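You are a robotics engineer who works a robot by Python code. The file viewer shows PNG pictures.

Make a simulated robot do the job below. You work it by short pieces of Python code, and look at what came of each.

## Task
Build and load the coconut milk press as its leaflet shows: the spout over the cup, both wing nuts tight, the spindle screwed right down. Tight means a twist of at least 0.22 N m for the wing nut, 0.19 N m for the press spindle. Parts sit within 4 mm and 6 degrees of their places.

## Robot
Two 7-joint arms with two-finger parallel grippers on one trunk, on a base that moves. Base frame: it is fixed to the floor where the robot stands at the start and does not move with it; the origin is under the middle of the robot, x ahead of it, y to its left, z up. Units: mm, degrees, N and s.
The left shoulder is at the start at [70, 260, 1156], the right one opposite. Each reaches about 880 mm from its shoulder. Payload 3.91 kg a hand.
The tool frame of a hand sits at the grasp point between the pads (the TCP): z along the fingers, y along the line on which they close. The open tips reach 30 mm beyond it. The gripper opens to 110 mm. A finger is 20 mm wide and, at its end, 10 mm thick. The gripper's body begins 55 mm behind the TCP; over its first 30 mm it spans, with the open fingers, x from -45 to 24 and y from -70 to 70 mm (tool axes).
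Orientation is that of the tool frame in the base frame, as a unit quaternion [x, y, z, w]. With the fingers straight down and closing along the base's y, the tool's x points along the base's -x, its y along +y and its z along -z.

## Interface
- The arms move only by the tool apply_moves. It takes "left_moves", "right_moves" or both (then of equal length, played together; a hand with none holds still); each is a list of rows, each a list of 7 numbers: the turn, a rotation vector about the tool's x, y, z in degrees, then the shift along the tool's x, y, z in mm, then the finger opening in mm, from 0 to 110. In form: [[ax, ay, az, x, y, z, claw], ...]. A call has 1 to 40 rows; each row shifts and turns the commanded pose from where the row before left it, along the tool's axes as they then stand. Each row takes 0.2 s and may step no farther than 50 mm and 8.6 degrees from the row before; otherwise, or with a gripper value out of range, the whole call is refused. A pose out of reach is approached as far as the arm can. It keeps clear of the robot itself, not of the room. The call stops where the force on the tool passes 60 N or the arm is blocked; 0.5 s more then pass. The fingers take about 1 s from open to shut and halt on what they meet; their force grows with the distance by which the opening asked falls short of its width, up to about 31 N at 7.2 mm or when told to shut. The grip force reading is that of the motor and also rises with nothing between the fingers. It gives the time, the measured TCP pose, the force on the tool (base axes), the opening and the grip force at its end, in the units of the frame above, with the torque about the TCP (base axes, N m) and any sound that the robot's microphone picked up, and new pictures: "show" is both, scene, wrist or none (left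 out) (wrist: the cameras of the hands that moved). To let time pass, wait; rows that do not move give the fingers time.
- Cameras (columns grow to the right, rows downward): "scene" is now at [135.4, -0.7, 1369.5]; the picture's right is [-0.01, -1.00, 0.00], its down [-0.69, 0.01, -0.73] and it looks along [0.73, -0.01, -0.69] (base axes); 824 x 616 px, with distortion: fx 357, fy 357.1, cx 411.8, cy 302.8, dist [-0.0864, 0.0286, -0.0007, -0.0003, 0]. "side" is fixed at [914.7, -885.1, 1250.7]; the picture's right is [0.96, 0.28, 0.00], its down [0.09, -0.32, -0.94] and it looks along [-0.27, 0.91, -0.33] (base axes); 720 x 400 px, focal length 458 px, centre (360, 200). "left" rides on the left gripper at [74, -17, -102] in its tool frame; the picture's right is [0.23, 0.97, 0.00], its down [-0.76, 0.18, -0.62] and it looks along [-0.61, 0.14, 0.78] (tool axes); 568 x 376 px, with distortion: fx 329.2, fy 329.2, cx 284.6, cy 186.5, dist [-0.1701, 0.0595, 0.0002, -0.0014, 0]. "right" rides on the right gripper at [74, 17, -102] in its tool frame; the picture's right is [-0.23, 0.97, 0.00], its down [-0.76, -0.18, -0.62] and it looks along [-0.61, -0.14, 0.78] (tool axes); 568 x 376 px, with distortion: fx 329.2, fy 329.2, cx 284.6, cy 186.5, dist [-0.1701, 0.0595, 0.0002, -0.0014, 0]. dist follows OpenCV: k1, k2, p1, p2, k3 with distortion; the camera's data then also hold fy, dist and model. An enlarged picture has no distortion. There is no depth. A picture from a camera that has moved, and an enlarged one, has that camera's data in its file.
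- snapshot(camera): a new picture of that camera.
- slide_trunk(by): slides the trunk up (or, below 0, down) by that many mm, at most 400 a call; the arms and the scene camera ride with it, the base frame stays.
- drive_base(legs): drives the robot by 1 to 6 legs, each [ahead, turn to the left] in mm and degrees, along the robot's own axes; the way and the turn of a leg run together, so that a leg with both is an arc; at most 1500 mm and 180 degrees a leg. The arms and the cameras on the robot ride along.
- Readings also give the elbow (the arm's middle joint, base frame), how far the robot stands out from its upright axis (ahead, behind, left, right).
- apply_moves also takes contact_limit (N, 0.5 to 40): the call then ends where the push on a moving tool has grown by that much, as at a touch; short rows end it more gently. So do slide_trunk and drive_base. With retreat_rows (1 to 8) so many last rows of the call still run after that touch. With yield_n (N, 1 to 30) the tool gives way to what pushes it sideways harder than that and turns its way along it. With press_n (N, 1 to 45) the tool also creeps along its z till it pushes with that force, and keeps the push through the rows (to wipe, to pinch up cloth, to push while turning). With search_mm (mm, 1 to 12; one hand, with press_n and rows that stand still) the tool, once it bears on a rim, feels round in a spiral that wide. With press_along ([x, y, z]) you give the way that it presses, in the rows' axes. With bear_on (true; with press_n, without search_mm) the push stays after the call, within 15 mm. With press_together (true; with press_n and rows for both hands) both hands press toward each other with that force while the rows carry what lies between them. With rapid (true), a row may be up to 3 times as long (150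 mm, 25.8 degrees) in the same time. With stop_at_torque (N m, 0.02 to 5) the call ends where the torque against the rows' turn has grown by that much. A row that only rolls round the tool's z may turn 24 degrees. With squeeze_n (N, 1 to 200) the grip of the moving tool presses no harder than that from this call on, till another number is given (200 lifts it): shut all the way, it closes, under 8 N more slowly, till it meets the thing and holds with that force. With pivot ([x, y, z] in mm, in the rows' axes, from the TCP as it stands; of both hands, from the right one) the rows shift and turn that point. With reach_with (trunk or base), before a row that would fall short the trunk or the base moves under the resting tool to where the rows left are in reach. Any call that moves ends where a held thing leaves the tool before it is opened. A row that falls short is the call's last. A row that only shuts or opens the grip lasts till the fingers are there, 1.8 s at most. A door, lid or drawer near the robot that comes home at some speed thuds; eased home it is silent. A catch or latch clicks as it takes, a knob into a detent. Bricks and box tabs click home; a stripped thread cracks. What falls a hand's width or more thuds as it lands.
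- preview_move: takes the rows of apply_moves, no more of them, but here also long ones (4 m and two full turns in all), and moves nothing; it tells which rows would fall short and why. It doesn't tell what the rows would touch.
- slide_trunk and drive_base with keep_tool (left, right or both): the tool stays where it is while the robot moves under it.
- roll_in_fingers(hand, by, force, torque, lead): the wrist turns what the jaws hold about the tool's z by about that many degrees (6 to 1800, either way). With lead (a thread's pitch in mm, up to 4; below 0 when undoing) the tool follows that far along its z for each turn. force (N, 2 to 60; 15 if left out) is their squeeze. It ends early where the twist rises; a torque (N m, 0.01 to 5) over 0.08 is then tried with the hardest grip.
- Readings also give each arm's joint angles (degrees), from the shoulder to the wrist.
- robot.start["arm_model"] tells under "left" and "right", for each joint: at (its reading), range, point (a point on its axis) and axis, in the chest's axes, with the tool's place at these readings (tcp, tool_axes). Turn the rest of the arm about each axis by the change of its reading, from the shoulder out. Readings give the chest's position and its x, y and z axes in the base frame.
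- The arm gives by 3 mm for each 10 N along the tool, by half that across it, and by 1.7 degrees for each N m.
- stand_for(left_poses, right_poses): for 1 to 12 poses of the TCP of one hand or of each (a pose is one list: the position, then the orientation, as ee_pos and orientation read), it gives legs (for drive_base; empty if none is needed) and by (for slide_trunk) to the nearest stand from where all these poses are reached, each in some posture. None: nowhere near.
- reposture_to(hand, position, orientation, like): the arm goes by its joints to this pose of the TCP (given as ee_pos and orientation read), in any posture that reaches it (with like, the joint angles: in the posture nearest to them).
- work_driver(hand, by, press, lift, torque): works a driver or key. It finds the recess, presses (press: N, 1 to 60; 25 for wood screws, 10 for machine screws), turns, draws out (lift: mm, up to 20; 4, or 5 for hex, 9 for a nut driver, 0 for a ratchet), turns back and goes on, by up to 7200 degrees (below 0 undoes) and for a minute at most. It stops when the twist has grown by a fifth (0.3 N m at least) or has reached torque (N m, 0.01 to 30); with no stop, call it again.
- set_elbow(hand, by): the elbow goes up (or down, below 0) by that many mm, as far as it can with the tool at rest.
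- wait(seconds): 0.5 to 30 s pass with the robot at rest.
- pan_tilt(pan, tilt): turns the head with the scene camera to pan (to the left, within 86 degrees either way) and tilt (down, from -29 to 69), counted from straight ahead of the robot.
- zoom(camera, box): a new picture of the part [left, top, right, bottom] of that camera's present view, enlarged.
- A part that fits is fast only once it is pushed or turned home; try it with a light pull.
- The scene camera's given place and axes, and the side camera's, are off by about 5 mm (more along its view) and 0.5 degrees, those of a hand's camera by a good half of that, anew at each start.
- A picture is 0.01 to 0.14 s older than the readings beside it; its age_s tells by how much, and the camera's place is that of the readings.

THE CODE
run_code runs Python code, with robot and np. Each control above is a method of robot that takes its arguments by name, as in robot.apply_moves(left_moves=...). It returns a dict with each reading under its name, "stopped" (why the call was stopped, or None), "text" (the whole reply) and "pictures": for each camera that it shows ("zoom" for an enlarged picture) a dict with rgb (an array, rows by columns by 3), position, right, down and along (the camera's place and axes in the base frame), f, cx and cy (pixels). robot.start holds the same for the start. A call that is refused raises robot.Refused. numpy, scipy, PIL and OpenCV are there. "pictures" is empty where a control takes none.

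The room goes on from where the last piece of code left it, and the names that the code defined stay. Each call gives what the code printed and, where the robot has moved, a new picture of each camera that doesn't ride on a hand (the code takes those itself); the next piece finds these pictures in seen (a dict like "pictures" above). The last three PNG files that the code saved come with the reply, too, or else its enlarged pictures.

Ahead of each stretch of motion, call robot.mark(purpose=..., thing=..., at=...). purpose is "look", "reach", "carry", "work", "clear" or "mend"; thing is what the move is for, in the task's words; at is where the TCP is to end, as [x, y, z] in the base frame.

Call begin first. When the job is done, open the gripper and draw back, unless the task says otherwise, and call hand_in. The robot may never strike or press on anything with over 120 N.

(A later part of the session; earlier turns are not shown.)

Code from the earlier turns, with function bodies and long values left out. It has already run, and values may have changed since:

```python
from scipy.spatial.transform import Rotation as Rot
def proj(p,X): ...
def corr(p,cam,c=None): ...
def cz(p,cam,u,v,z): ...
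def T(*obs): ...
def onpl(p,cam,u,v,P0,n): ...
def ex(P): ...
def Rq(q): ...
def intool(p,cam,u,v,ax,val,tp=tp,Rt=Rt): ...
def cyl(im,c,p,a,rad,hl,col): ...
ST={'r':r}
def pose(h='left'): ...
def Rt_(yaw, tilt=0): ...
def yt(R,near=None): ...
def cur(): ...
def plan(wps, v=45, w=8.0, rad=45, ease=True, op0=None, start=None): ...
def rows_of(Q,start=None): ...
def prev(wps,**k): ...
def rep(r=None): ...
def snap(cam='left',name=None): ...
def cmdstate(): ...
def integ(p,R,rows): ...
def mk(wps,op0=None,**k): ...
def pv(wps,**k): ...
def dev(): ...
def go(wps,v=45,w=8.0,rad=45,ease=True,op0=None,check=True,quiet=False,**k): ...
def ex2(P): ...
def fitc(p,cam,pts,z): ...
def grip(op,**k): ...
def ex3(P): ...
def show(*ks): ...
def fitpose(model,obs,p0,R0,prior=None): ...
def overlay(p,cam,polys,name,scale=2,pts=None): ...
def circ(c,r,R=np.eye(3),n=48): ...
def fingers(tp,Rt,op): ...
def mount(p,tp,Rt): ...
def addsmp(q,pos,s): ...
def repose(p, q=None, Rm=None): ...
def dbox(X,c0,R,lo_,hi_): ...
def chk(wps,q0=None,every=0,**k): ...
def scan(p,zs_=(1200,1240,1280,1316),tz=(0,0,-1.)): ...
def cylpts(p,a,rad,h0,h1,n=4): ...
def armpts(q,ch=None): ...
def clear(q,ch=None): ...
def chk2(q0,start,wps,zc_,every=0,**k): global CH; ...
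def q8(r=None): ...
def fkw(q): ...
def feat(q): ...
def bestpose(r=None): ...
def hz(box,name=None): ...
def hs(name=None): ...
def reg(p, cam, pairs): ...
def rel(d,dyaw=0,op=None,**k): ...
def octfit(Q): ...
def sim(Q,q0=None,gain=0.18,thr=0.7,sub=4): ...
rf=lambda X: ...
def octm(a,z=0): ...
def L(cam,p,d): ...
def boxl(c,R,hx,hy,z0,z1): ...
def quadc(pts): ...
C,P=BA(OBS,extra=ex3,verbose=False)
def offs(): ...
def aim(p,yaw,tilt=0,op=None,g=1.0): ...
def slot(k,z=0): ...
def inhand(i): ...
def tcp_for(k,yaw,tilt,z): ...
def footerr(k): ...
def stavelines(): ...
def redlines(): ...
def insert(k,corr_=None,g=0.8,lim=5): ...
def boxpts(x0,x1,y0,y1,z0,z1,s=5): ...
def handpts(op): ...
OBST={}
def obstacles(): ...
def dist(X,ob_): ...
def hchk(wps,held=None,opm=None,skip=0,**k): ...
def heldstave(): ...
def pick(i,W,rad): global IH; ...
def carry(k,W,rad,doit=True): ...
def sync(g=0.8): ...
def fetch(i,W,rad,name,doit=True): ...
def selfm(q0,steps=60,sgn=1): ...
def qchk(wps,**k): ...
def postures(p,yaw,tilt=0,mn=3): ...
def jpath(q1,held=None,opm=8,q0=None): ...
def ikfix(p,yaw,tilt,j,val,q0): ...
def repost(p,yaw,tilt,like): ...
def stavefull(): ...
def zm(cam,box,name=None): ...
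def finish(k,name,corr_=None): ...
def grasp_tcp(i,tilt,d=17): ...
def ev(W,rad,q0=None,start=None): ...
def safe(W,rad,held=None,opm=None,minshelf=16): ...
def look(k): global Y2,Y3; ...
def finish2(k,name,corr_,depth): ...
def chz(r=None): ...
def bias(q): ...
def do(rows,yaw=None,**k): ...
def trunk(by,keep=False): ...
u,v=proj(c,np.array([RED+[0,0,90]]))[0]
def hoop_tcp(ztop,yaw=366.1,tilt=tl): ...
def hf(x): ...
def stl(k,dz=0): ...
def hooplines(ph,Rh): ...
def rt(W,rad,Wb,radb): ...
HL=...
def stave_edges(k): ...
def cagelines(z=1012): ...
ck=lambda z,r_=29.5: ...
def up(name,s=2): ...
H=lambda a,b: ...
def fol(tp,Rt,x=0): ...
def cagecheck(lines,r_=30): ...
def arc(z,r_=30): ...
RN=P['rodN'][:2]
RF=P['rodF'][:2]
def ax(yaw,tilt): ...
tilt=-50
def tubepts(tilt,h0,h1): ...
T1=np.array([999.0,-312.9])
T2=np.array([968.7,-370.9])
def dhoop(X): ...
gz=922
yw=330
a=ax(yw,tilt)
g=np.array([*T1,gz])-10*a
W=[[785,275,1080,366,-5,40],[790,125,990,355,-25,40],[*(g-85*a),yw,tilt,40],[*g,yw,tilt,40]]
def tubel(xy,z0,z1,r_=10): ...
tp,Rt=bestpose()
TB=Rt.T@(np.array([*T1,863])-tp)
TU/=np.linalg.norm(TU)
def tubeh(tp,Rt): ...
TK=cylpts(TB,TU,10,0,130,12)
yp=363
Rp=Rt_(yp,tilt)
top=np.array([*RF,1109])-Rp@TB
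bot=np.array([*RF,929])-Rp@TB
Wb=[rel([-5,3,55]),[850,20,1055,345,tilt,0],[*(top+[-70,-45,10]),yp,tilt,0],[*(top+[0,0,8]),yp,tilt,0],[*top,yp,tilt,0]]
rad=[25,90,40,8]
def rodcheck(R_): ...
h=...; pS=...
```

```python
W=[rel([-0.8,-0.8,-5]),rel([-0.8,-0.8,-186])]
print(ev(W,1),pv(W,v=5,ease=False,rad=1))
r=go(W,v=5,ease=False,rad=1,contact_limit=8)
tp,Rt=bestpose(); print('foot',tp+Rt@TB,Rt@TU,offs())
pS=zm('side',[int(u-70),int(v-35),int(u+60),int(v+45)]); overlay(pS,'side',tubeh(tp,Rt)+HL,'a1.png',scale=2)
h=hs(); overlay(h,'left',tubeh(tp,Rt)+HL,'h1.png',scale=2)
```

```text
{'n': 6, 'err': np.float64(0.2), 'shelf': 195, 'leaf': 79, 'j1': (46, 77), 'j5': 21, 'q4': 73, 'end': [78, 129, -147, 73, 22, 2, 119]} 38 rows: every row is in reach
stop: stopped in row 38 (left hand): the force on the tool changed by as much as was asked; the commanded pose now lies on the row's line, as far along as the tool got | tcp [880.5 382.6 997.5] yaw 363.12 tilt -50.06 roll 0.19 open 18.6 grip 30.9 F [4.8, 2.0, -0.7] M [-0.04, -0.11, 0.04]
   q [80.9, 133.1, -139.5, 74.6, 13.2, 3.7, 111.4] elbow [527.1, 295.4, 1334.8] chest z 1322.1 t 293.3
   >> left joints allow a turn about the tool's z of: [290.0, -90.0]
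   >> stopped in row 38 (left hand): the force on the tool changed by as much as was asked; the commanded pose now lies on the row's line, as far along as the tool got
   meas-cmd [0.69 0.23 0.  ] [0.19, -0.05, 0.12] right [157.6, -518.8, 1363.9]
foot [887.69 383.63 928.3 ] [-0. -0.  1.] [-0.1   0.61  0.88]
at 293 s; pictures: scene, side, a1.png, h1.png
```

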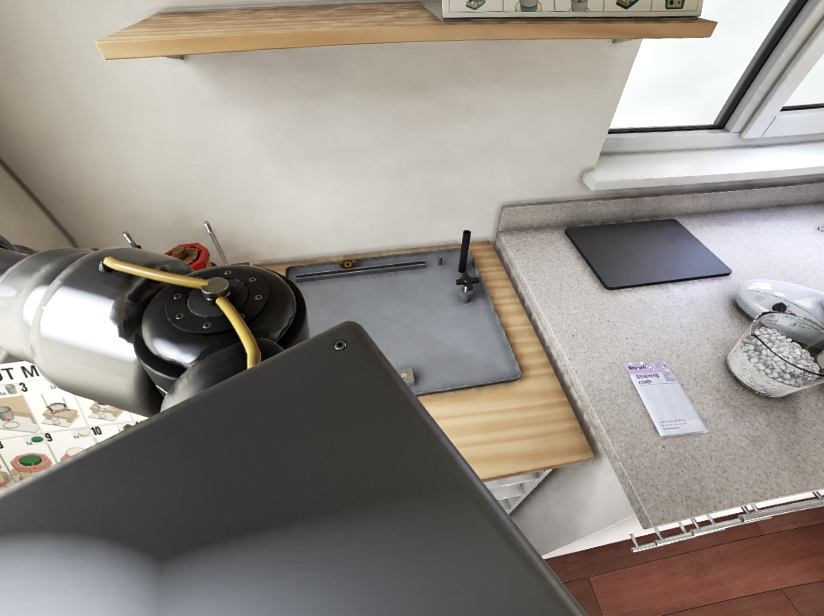

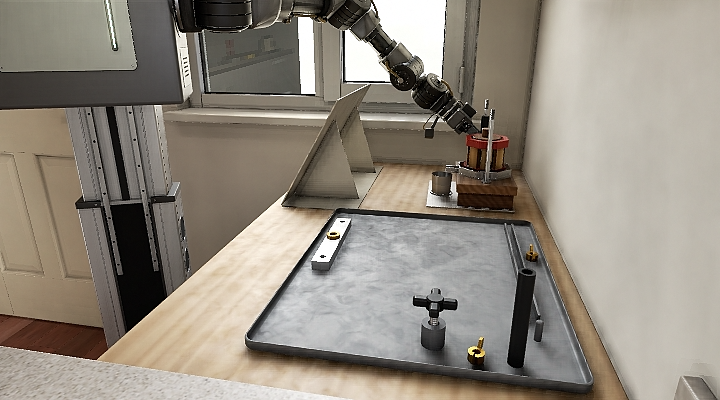

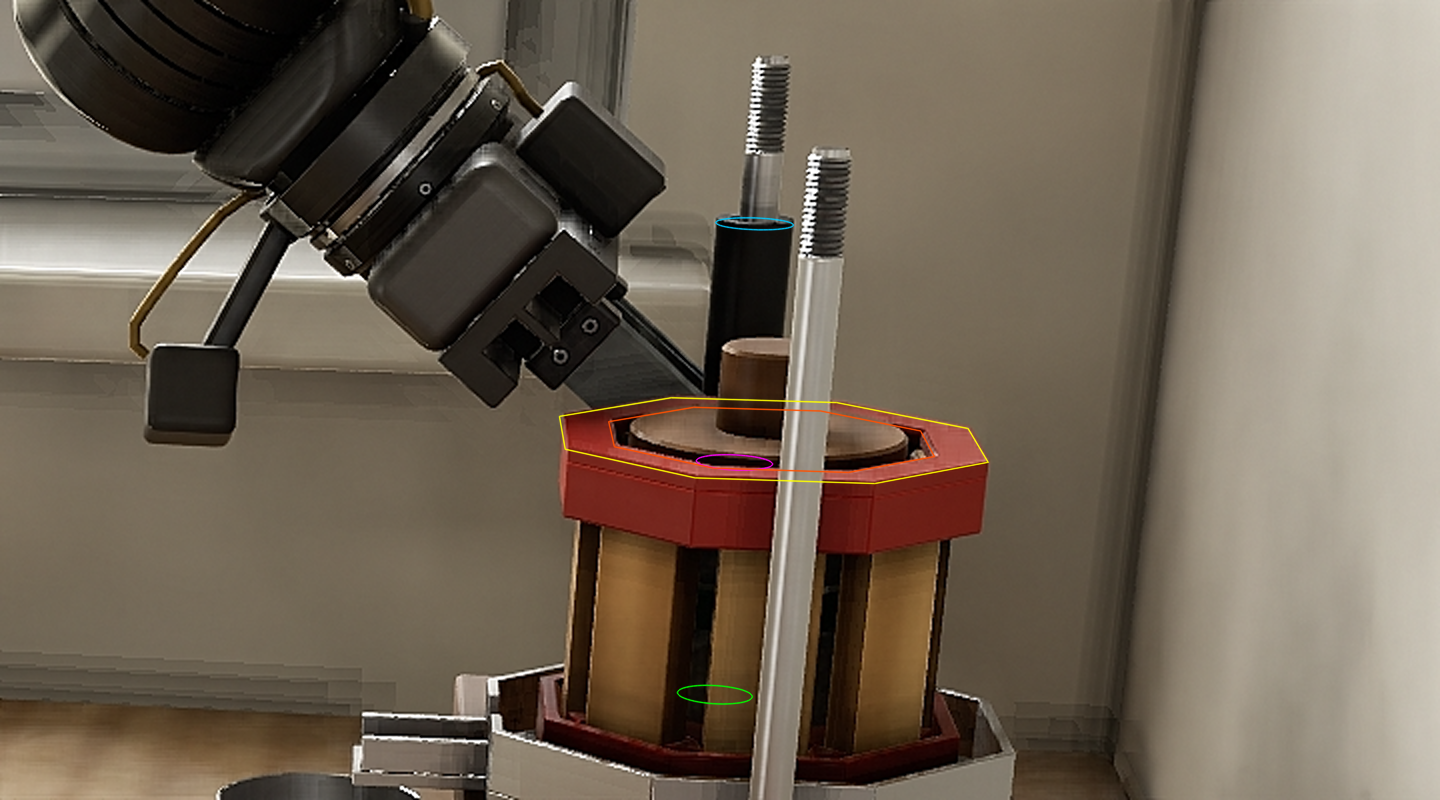

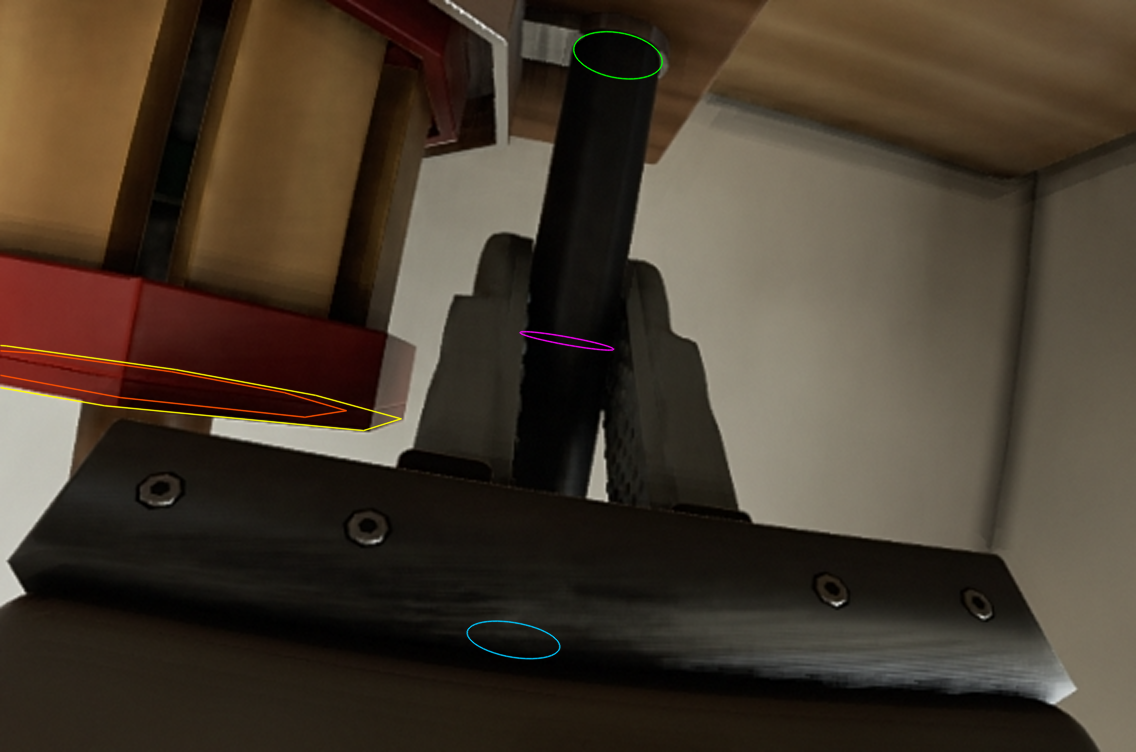

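```python
robot.mark(purpose='clear',thing='tube',at=[835,380,1036])
grip(27)
a=ax(yp,tilt); W=[rel(-60*a)]; print(ev(W,5)); go(W,v=25)
OBST['tubeF']=('cyl',P['rodF'],10,1059)
pA=zm('side',[395,255,555,385],'a.png'); up('a.png'); pB=zm('scene',[410,222,510,310],'b.png')
pS=zm('side',[int(u-70),int(v-35),int(u+60),int(v+45)]); overlay(pS,'side',HL,'a1.png',scale=1)
```

```text
stop: None | tcp [878.6 382.7 999.5] yaw 363.07 tilt -50.21 roll 0.08 open 26.5 grip 0.0 F [-0.4, -0.8, 0.0] M [0.02, 0.03, -0.01]
   q [80.9, 133.1, -139.5, 74.5, 13.2, 4.0, 111.3] elbow [526.6, 295.1, 1338.5] chest z 1321.6 t 294.5
   >> left joints allow a turn about the tool's z of: [290.0, -100.0]
{'n': 2, 'err': np.float64(0.2), 'shelf': 262, 'leaf': 65, 'j1': (72, 76), 'j5': 13, 'q4': 80, 'end': [73, 140, -135, 86, 15, 2, 110]}
stop: None | tcp [ 831.6  379.6 1037.6] yaw 363.07 tilt -50.21 roll 0.08 open 26.5 grip 0.0 F [0.8, 0.6, 0.4] M [-0.03, 0.0, 0.04]
   q [72.4, 140.4, -135.0, 86.6, 14.6, 1.6, 109.9] elbow [487.2, 303.0, 1382.3] chest z 1321.6 t 295.6
   >> left joints allow a turn about the tool's z of: [290.0, -70.0]
   meas-cmd [-2.31 -0.36  1.53] [0.09, -0.2, 0.07] right [156.6, -519.4, 1364.9]
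at 296 s; pictures: scene, side, a.png, b.png, a1.png
```

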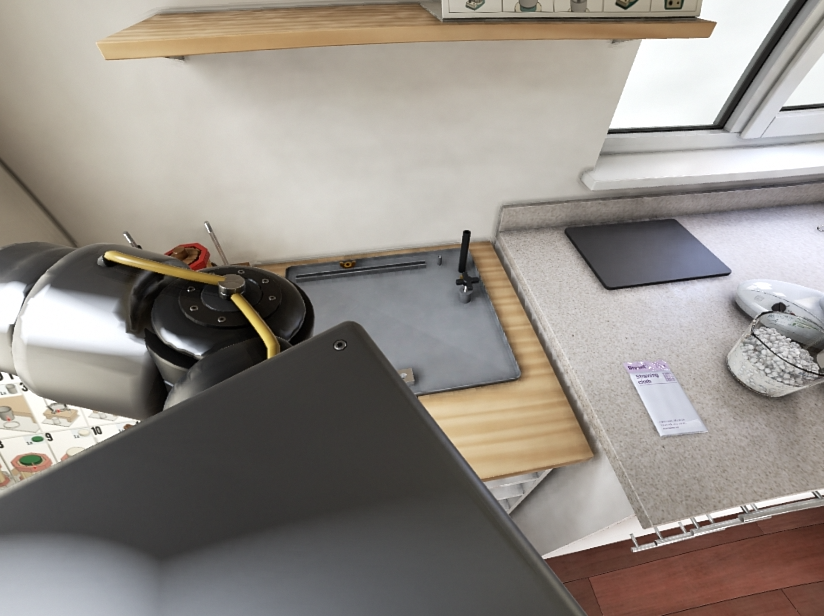

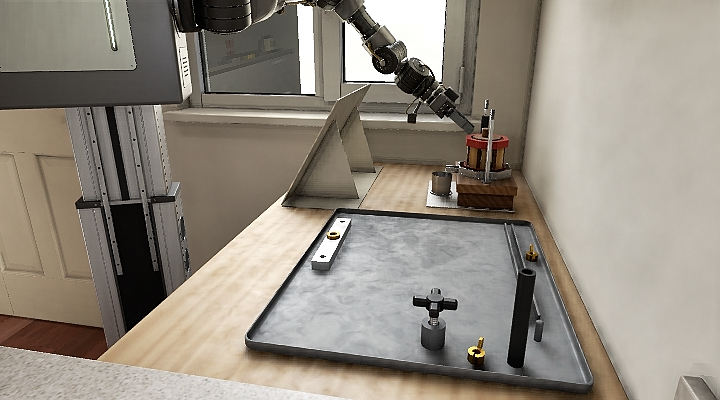

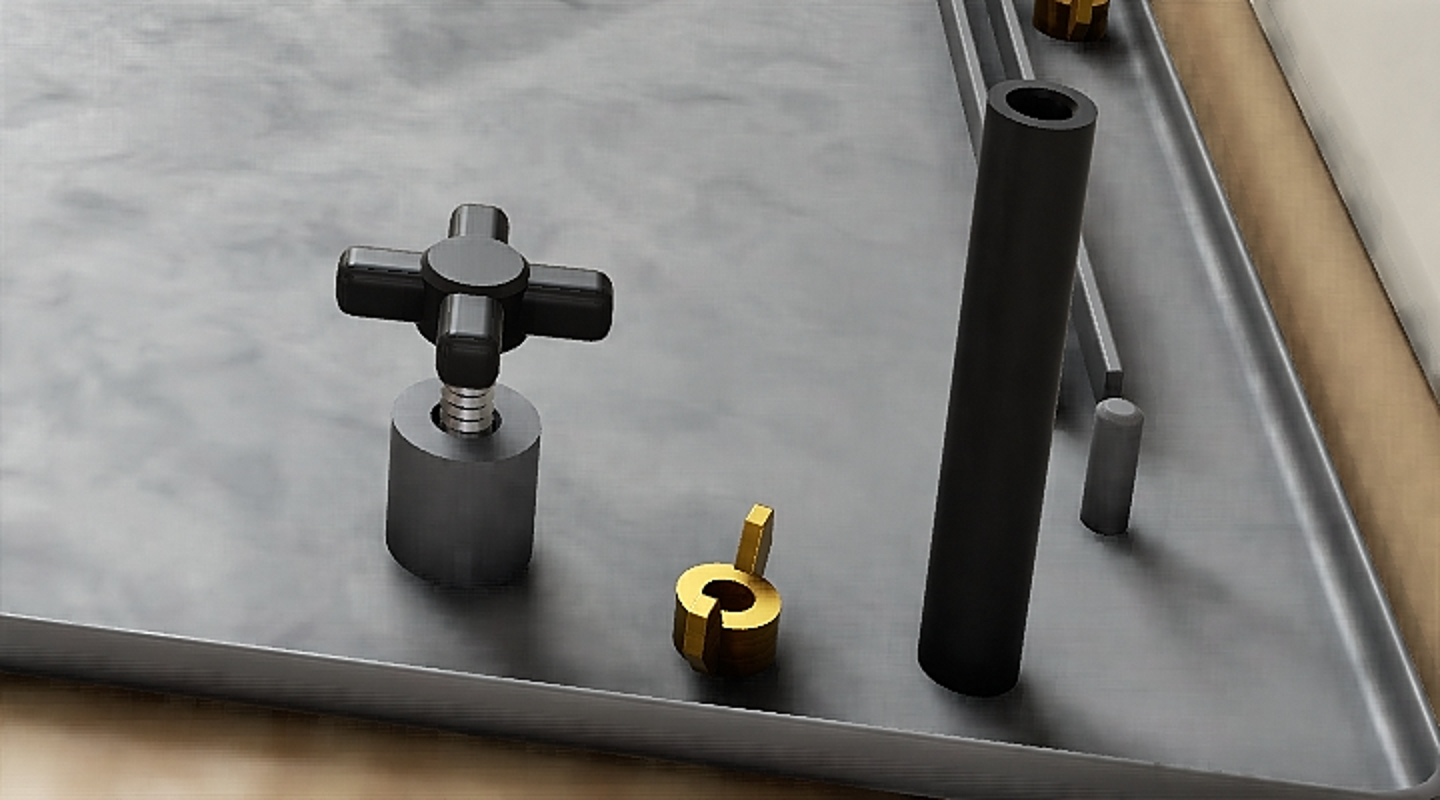

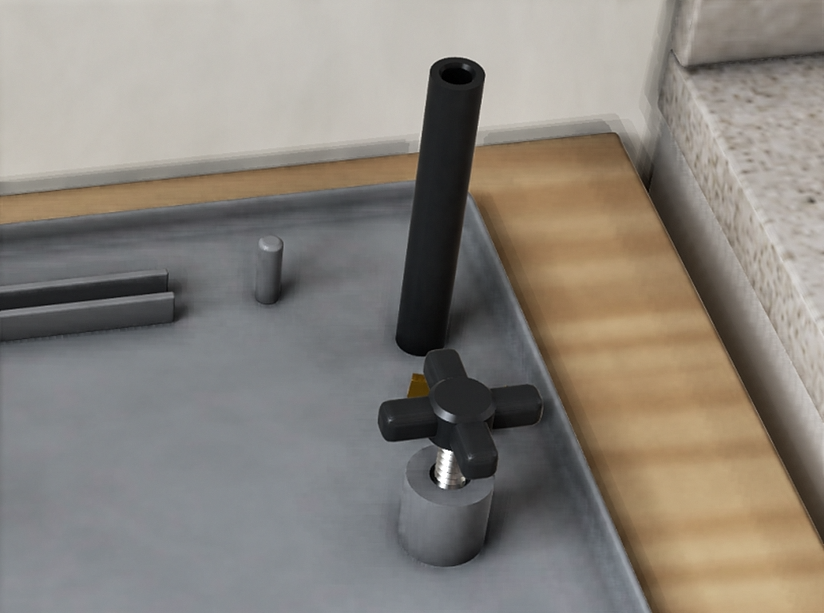

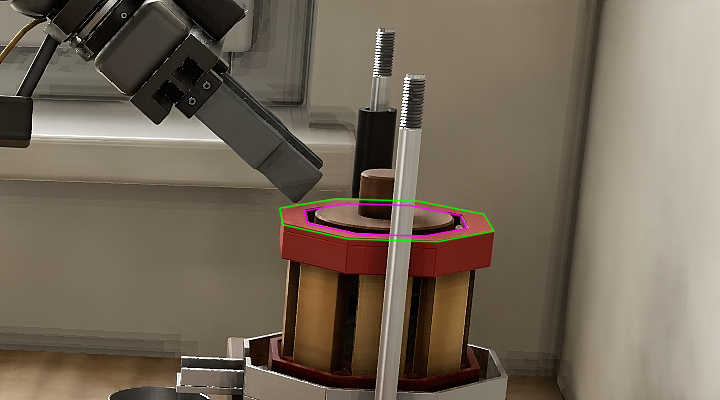

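```python
t2=T(('side',pA,*H(1042,103)),('scene',pB,457,73)); sp=T(('side',pA,*H(477,261)),('scene',pB,463,398)); pg=T(('side',pA,*H(1120,406)),('scene',pB,271,241))
print(t2,sp,pg, cz(pA,'side',*H(729,596),874.7), cz(pA,'side',*H(763,508),883.5), cz(pA,'side',*H(698,617),883.5))
T2=t2[0][:2]; SP=sp[0]; N1=cz(pA,'side',*H(729,596),874.7)
OBST['spin']=('cyl',SP,31,933.5); OBST['nut1']=('cyl',N1,22,884); OBST['peg1']=('cyl',pg[0],5,894); OBST.pop('tube2')
for yw in (322,312):
    a=ax(yw,tilt); g=np.array([*T2,gz])-10*a
    W=[[785,330,1045,360,-48,36],[790,125,1005,350,-45,40],[*(g-85*a),yw,tilt,40],[*(g-[0,0,2]),yw,tilt,40]]; rad=[40,70,30]
    print(safe(W,rad))
    q=sim(plan(W,rad=rad,start=cmdstate()))[-1]
    for yp in (370,378):
        Rp=Rt_(yp,tilt); top=np.array([*RN,1109])-Rp@TB; bot=np.array([*RN,929])-Rp@TB
        Wb=[[*(g+[0,0,45]),yw,tilt,0],[850,20,1075,350,tilt,0],[*(top+[-50,-55,10]),yp,tilt,0],[*(top+[0,0,8]),yp,tilt,0],[*top,yp,tilt,0],[*bot,yp,tilt,0]]
        print('   ',ev(Wb,[1,90,40,8,1],q0=q,start=W[-1]))
```

```text
(array([ 967.26, -368.89,  992.8 ]), array([0.18, 0.18])) (array([ 860.47, -358.18,  933.74]), array([0.17, 0.17])) (array([ 996.92, -311.07,  892.97]), array([0.25, 0.25])) [ 918.16 -376.76  874.7 ] [ 923.48 -356.84  883.5 ] [ 912.5  -397.09  883.5 ]
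{'n': 20, 'err': np.float64(0.2), 'shelf': 66, 'leaf': 39, 'j1': (64, 71), 'j5': -14, 'q4': 80, 'end': [67, 65, -104, 81, -9, -31, 113]} 20 rows: every row is in reach
   hand: {'hoop': 12.5, 'spin': 4.9, 'tubeF': 18.3, 'st3': 22.4, 'rodF': 23.3}
True
    {'n': 22, 'err': np.float64(0.2), 'shelf': 64, 'leaf': 103, 'j1': (56, 79), 'j5': -30, 'q4': 83, 'end': [79, 128, -127, 103, -1, -32, 117]}
    {'n': 22, 'err': np.float64(0.2), 'shelf': 44, 'leaf': 116, 'j1': (51, 74), 'j5': -38, 'q4': 83, 'end': [74, 124, -124, 105, -6, -40, 130]}
{'n': 20, 'err': np.float64(0.2), 'shelf': 65, 'leaf': 39, 'j1': (64, 70), 'j5': -8, 'q4': 78, 'end': [66, 66, -104, 79, -5, -20, 104]} 20 rows: every row is in reach
   hand: {'hoop': 12.5, 'spin': 9.9, 'nut1': 22.0, 'tubeF': 18.3, 'st3': 22.4, 'rodF': 23.3}
True
    {'n': 22, 'err': np.float64(0.2), 'shelf': 64, 'leaf': 104, 'j1': (54, 77), 'j5': -27, 'q4': 81, 'end': [77, 128, -127, 103, 0, -32, 118]}
    {'n': 22, 'err': np.float64(0.2), 'shelf': 44, 'leaf': 116, 'j1': (49, 72), 'j5': -36, 'q4': 81, 'end': [72, 124, -124, 105, -5, -40, 131]}
at 296 s; pictures: scene, side
```

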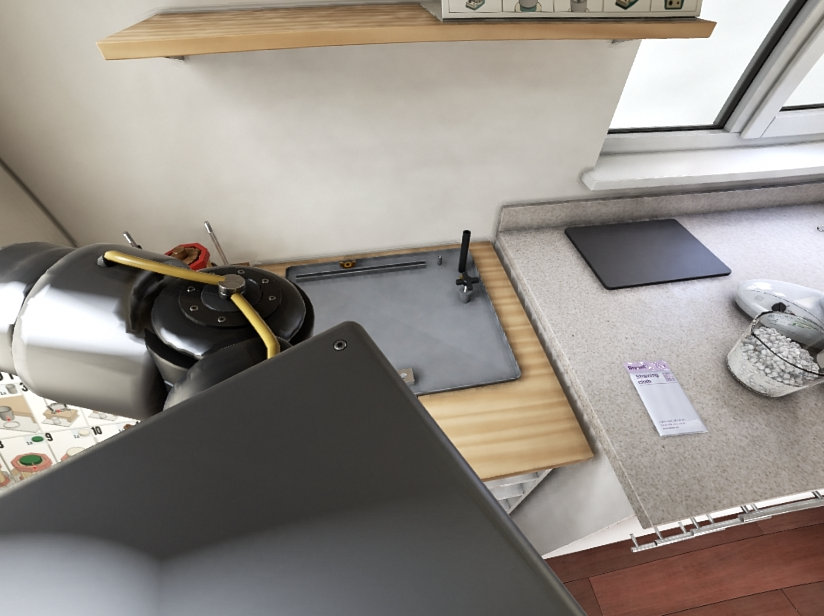

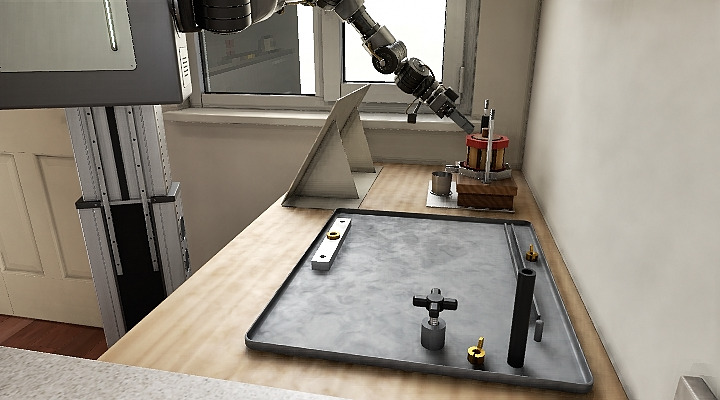

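```python
yw=305; gz=925; a=ax(yw,tilt); g=np.array([*T2,gz])-10*a
W=[[792,335,1052,360,-42,36],[795,125,1005,345,-35,40],[*(g-85*a),yw,tilt,40],[*(g-[0,0,2]),yw,tilt,40]]; rad=[40,70,30]
robot.mark(purpose='reach',thing='tube',at=[float(x) for x in g])
if safe(W,rad):
    go(W,rad=rad); tp,Rt=bestpose(); print(g,offs(),tp,{k:int(x) for k,x in clear(ST['r']['left_joint angles']).items()})
    print('lateral',(np.array([*T2,gz])-tp)@Rt[:,1])
    h=hz([180,0,440,260]); overlay(h,'left',tubel(T2,863,992.5),'h1.png',scale=2)
    pS=zm('side',[450,255,590,380]); overlay(pS,'side',fingers(tp,Rt,40)+tubel(T2,863,992.5),'a1.png',scale=2)
```

```text
{'n': 20, 'err': np.float64(0.2), 'shelf': 57, 'leaf': 73, 'j1': (51, 68), 'j5': -9, 'q4': 76, 'end': [59, 68, -92, 77, -7, -12, 95]} 20 rows: every row is in reach
   hand: {'hoop': 13.0, 'spin': 12.9, 'nut1': 21.9, 'tubeF': 18.3, 'st3': 22.6, 'rodF': 23.3}
stop: None | tcp [ 959.9 -363.   933.3] yaw 304.90 tilt -50.17 roll 0.02 open 40.2 grip 0.0 F [-0.4, 0.5, -0.8] M [0.01, -0.01, 0.02]
   q [61.1, 68.2, -95.6, 77.7, -6.0, -12.8, 96.0] elbow [768.7, -20.6, 1232.7] chest z 1320.0 t 300.1
   >> left joints allow a turn about the tool's z of: [280.0, -80.0]
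   meas-cmd [-2.97 -0.39  3.87] [-0.13, -0.11, -0.1] right [156.5, -519.4, 1364.9]
[ 962.87 -362.61  931.43] [-2.57 -1.15  4.27] [ 960.3  -363.76  933.69] {'shelf': 122, 'bracket': 216, 'leaflet': 151, 'wall': 129}
lateral 2.7670064597851893
at 300 s; pictures: scene, side, h1.png, a1.png
```

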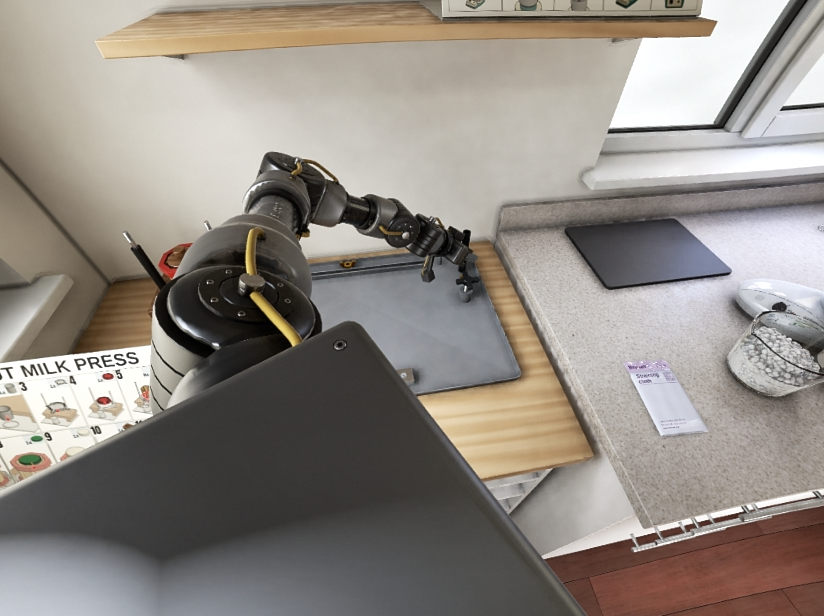

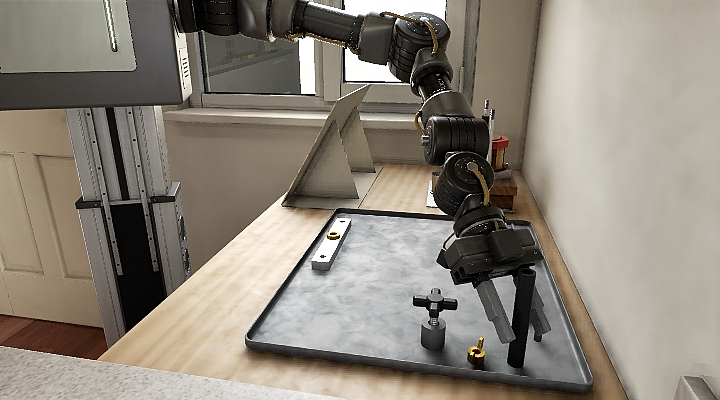

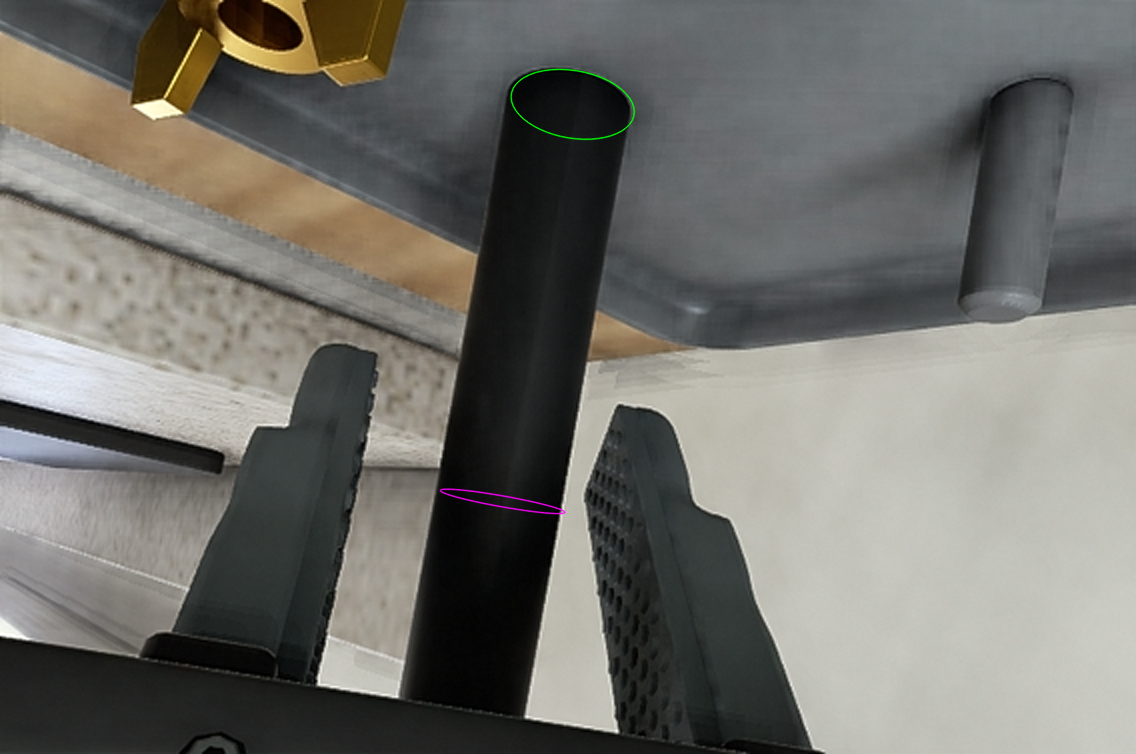

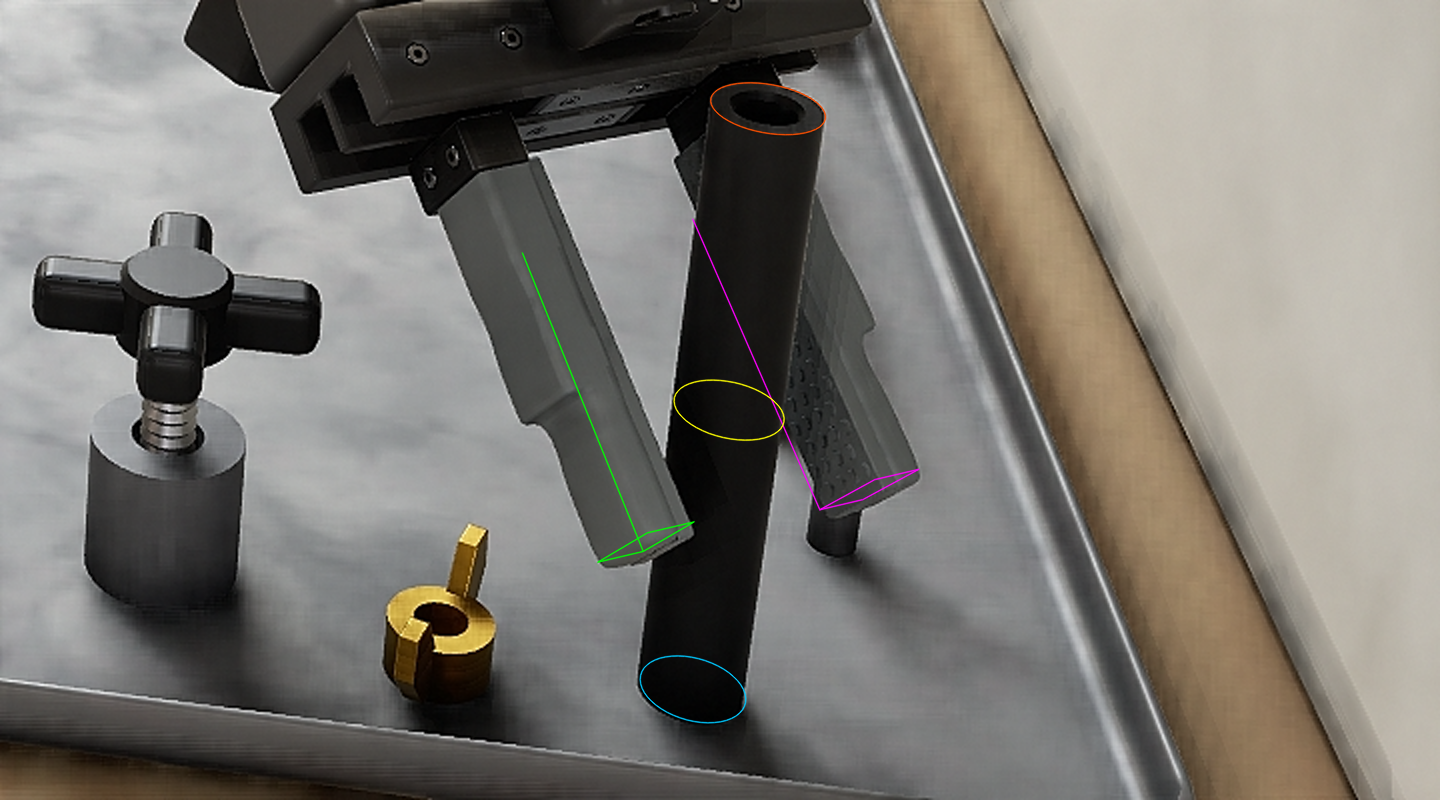

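```python
do([[0,0,0,0,2.2,0,29]]); grip(0); tp,Rt=bestpose()
TB=Rt.T@(np.array([*T2,863])-tp); print(TB); TB[1]=0; TU=Rt.T@[0,0,1]; TU[1]=0; TU/=np.linalg.norm(TU); print(tp,TB,TU)
TK=cylpts(TB,TU,10,0,130,12)
yp=372; Rp=Rt_(yp,tilt); top=np.array([*RN,1109])-Rp@TB; bot=np.array([*RN,929])-Rp@TB
robot.mark(purpose='carry',thing='tube',at=[float(x) for x in bot])
go([rel([0,0,42])],v=18); tp,Rt=bestpose()
h=hz([180,0,440,172]); overlay(h,'left',tubeh(tp,Rt),'h1.png',scale=2)
pS=zm('side',[450,235,590,380]); overlay(pS,'side',tubeh(tp,Rt),'a1.png',scale=2)
Wb=[rel([-25,30,25]),[850,20,1070,350,tilt,0],[*(top+[-50,-55,10]),yp,tilt,0],[*(top+[0,0,8]),yp,tilt,0],[*top,yp,tilt,0]]; rad=[25,90,40,8]
print(safe(Wb,rad,held=TK,opm=19))
```

```text
stop: None | tcp [ 962.7 -363.9  931.9] yaw 304.90 tilt -50.17 roll 0.02 open 18.9 grip 30.6 F [-0.5, 0.5, 0.7] M [0.01, 0.01, -0.02]
   q [61.0, 68.2, -95.6, 77.3, -5.9, -12.5, 95.9] elbow [768.7, -20.6, 1232.7] chest z 1320.0 t 301.6
   >> left joints allow a turn about the tool's z of: [280.0, -80.0]
[48.84  0.05 51.49]
[ 962.39 -362.16  933.48] [48.84  0.   51.49] [-0.77  0.   -0.64]
stop: None | tcp [ 962.4 -362.5  973.6] yaw 304.94 tilt -50.12 roll 0.11 open 18.9 grip 31.3 F [-0.6, -0.1, -0.3] M [0.0, -0.01, -0.01]
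   q [64.8, 71.6, -93.2, 82.4, -12.2, -14.0, 96.1] elbow [767.9, -0.2, 1254.9] chest z 1320.0 t 302.7
   >> left joints allow a turn about the tool's z of: [280.0, -80.0]
   meas-cmd [-2.27 -1.15  2.17] [-0.04, -0.16, -0.06] right [156.7, -519.7, 1364.8]
{'n': 17, 'err': np.float64(0.2), 'shelf': 55, 'leaf': 118, 'j1': (44, 65), 'j5': -20, 'q4': 87, 'end': [49, 140, -92, 113, -18, -23, 139]} 17 rows: every row is in reach
   hand: {'held-rodN': 9.7}
True
at 303 s; pictures: scene, side, h1.png, a1.png
```

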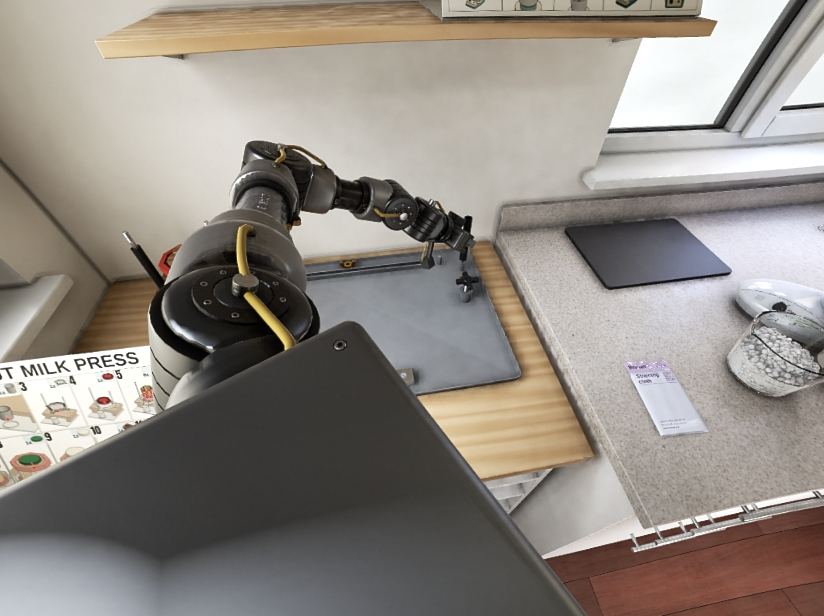

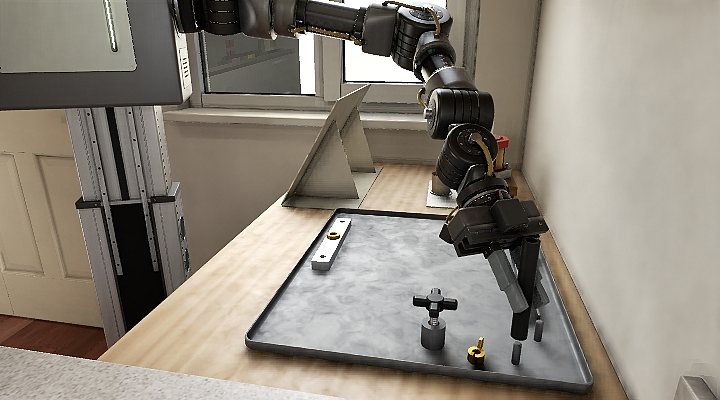

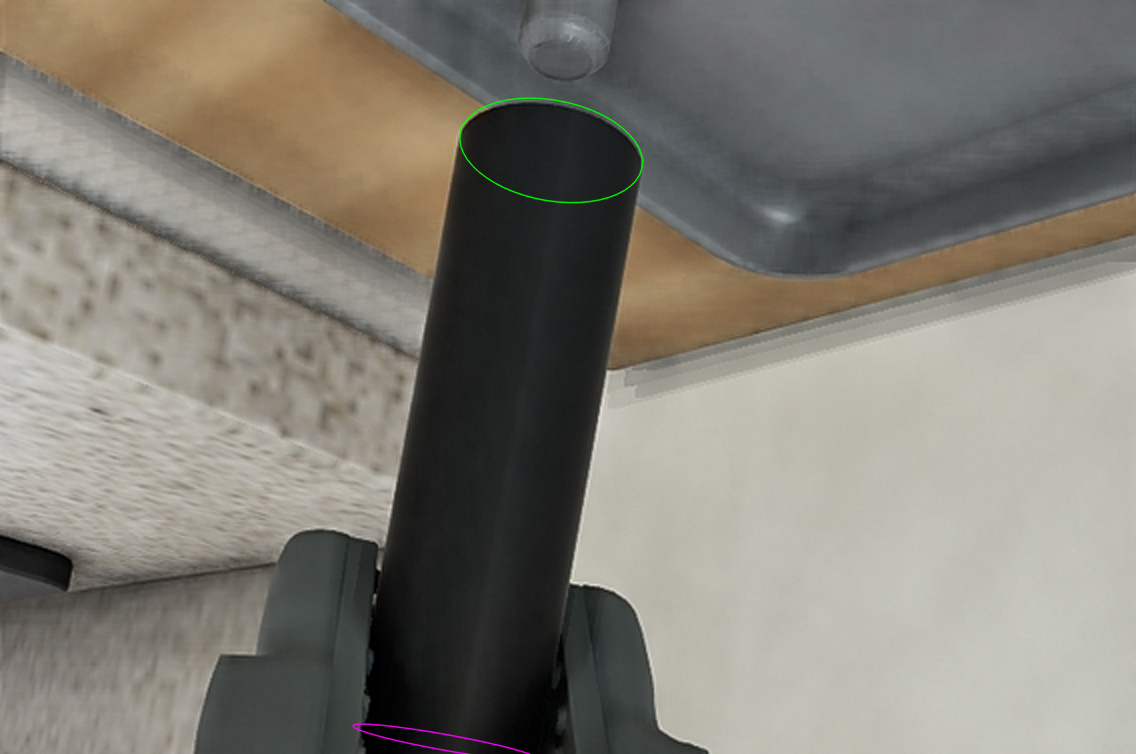

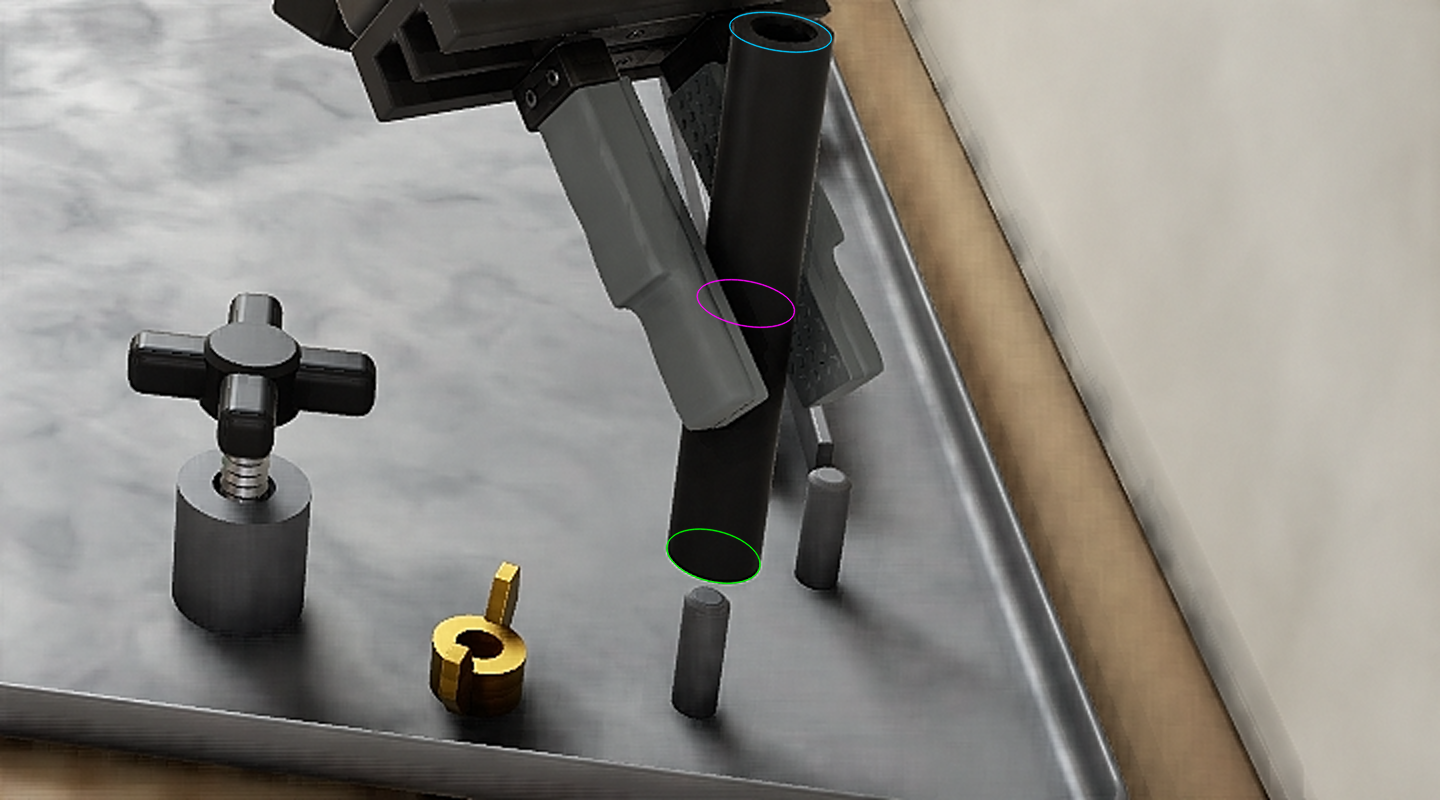

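```python
OBST['peg2']=('cyl',np.array([*T2,894]),5,894)
go(Wb,rad=rad); print({k:int(x) for k,x in clear(ST['r']['left_joint angles']).items()})
h,pS=rodcheck(RN)
```

```text
stop: None | tcp [ 897.   212.9 1181.6] yaw 372.01 tilt -50.22 roll 0.20 open 18.9 grip 30.6 F [0.1, -0.7, 0.3] M [-0.02, -0.02, 0.02]
   q [48.7, 139.8, -92.2, 113.5, -18.1, -22.9, 138.6] elbow [527.6, 246.5, 1500.9] chest z 1323.7 t 306.6
   >> left joints allow a turn about the tool's z of: [330.0, -40.0]
   meas-cmd [-1.9   0.17  2.09] [0.24, -0.17, 0.01] right [155.9, -520.6, 1364.7]
{'shelf': 55, 'bracket': 97, 'leaflet': 209, 'wall': 196}
tube foot [ 905.74  214.59 1111.57] up [ 0. -0.  1.] err [-1.03  0.18] [-1.2  -0.05  2.55]
at 307 s; pictures: scene, side, h1.png, a0.png, a1.png
```

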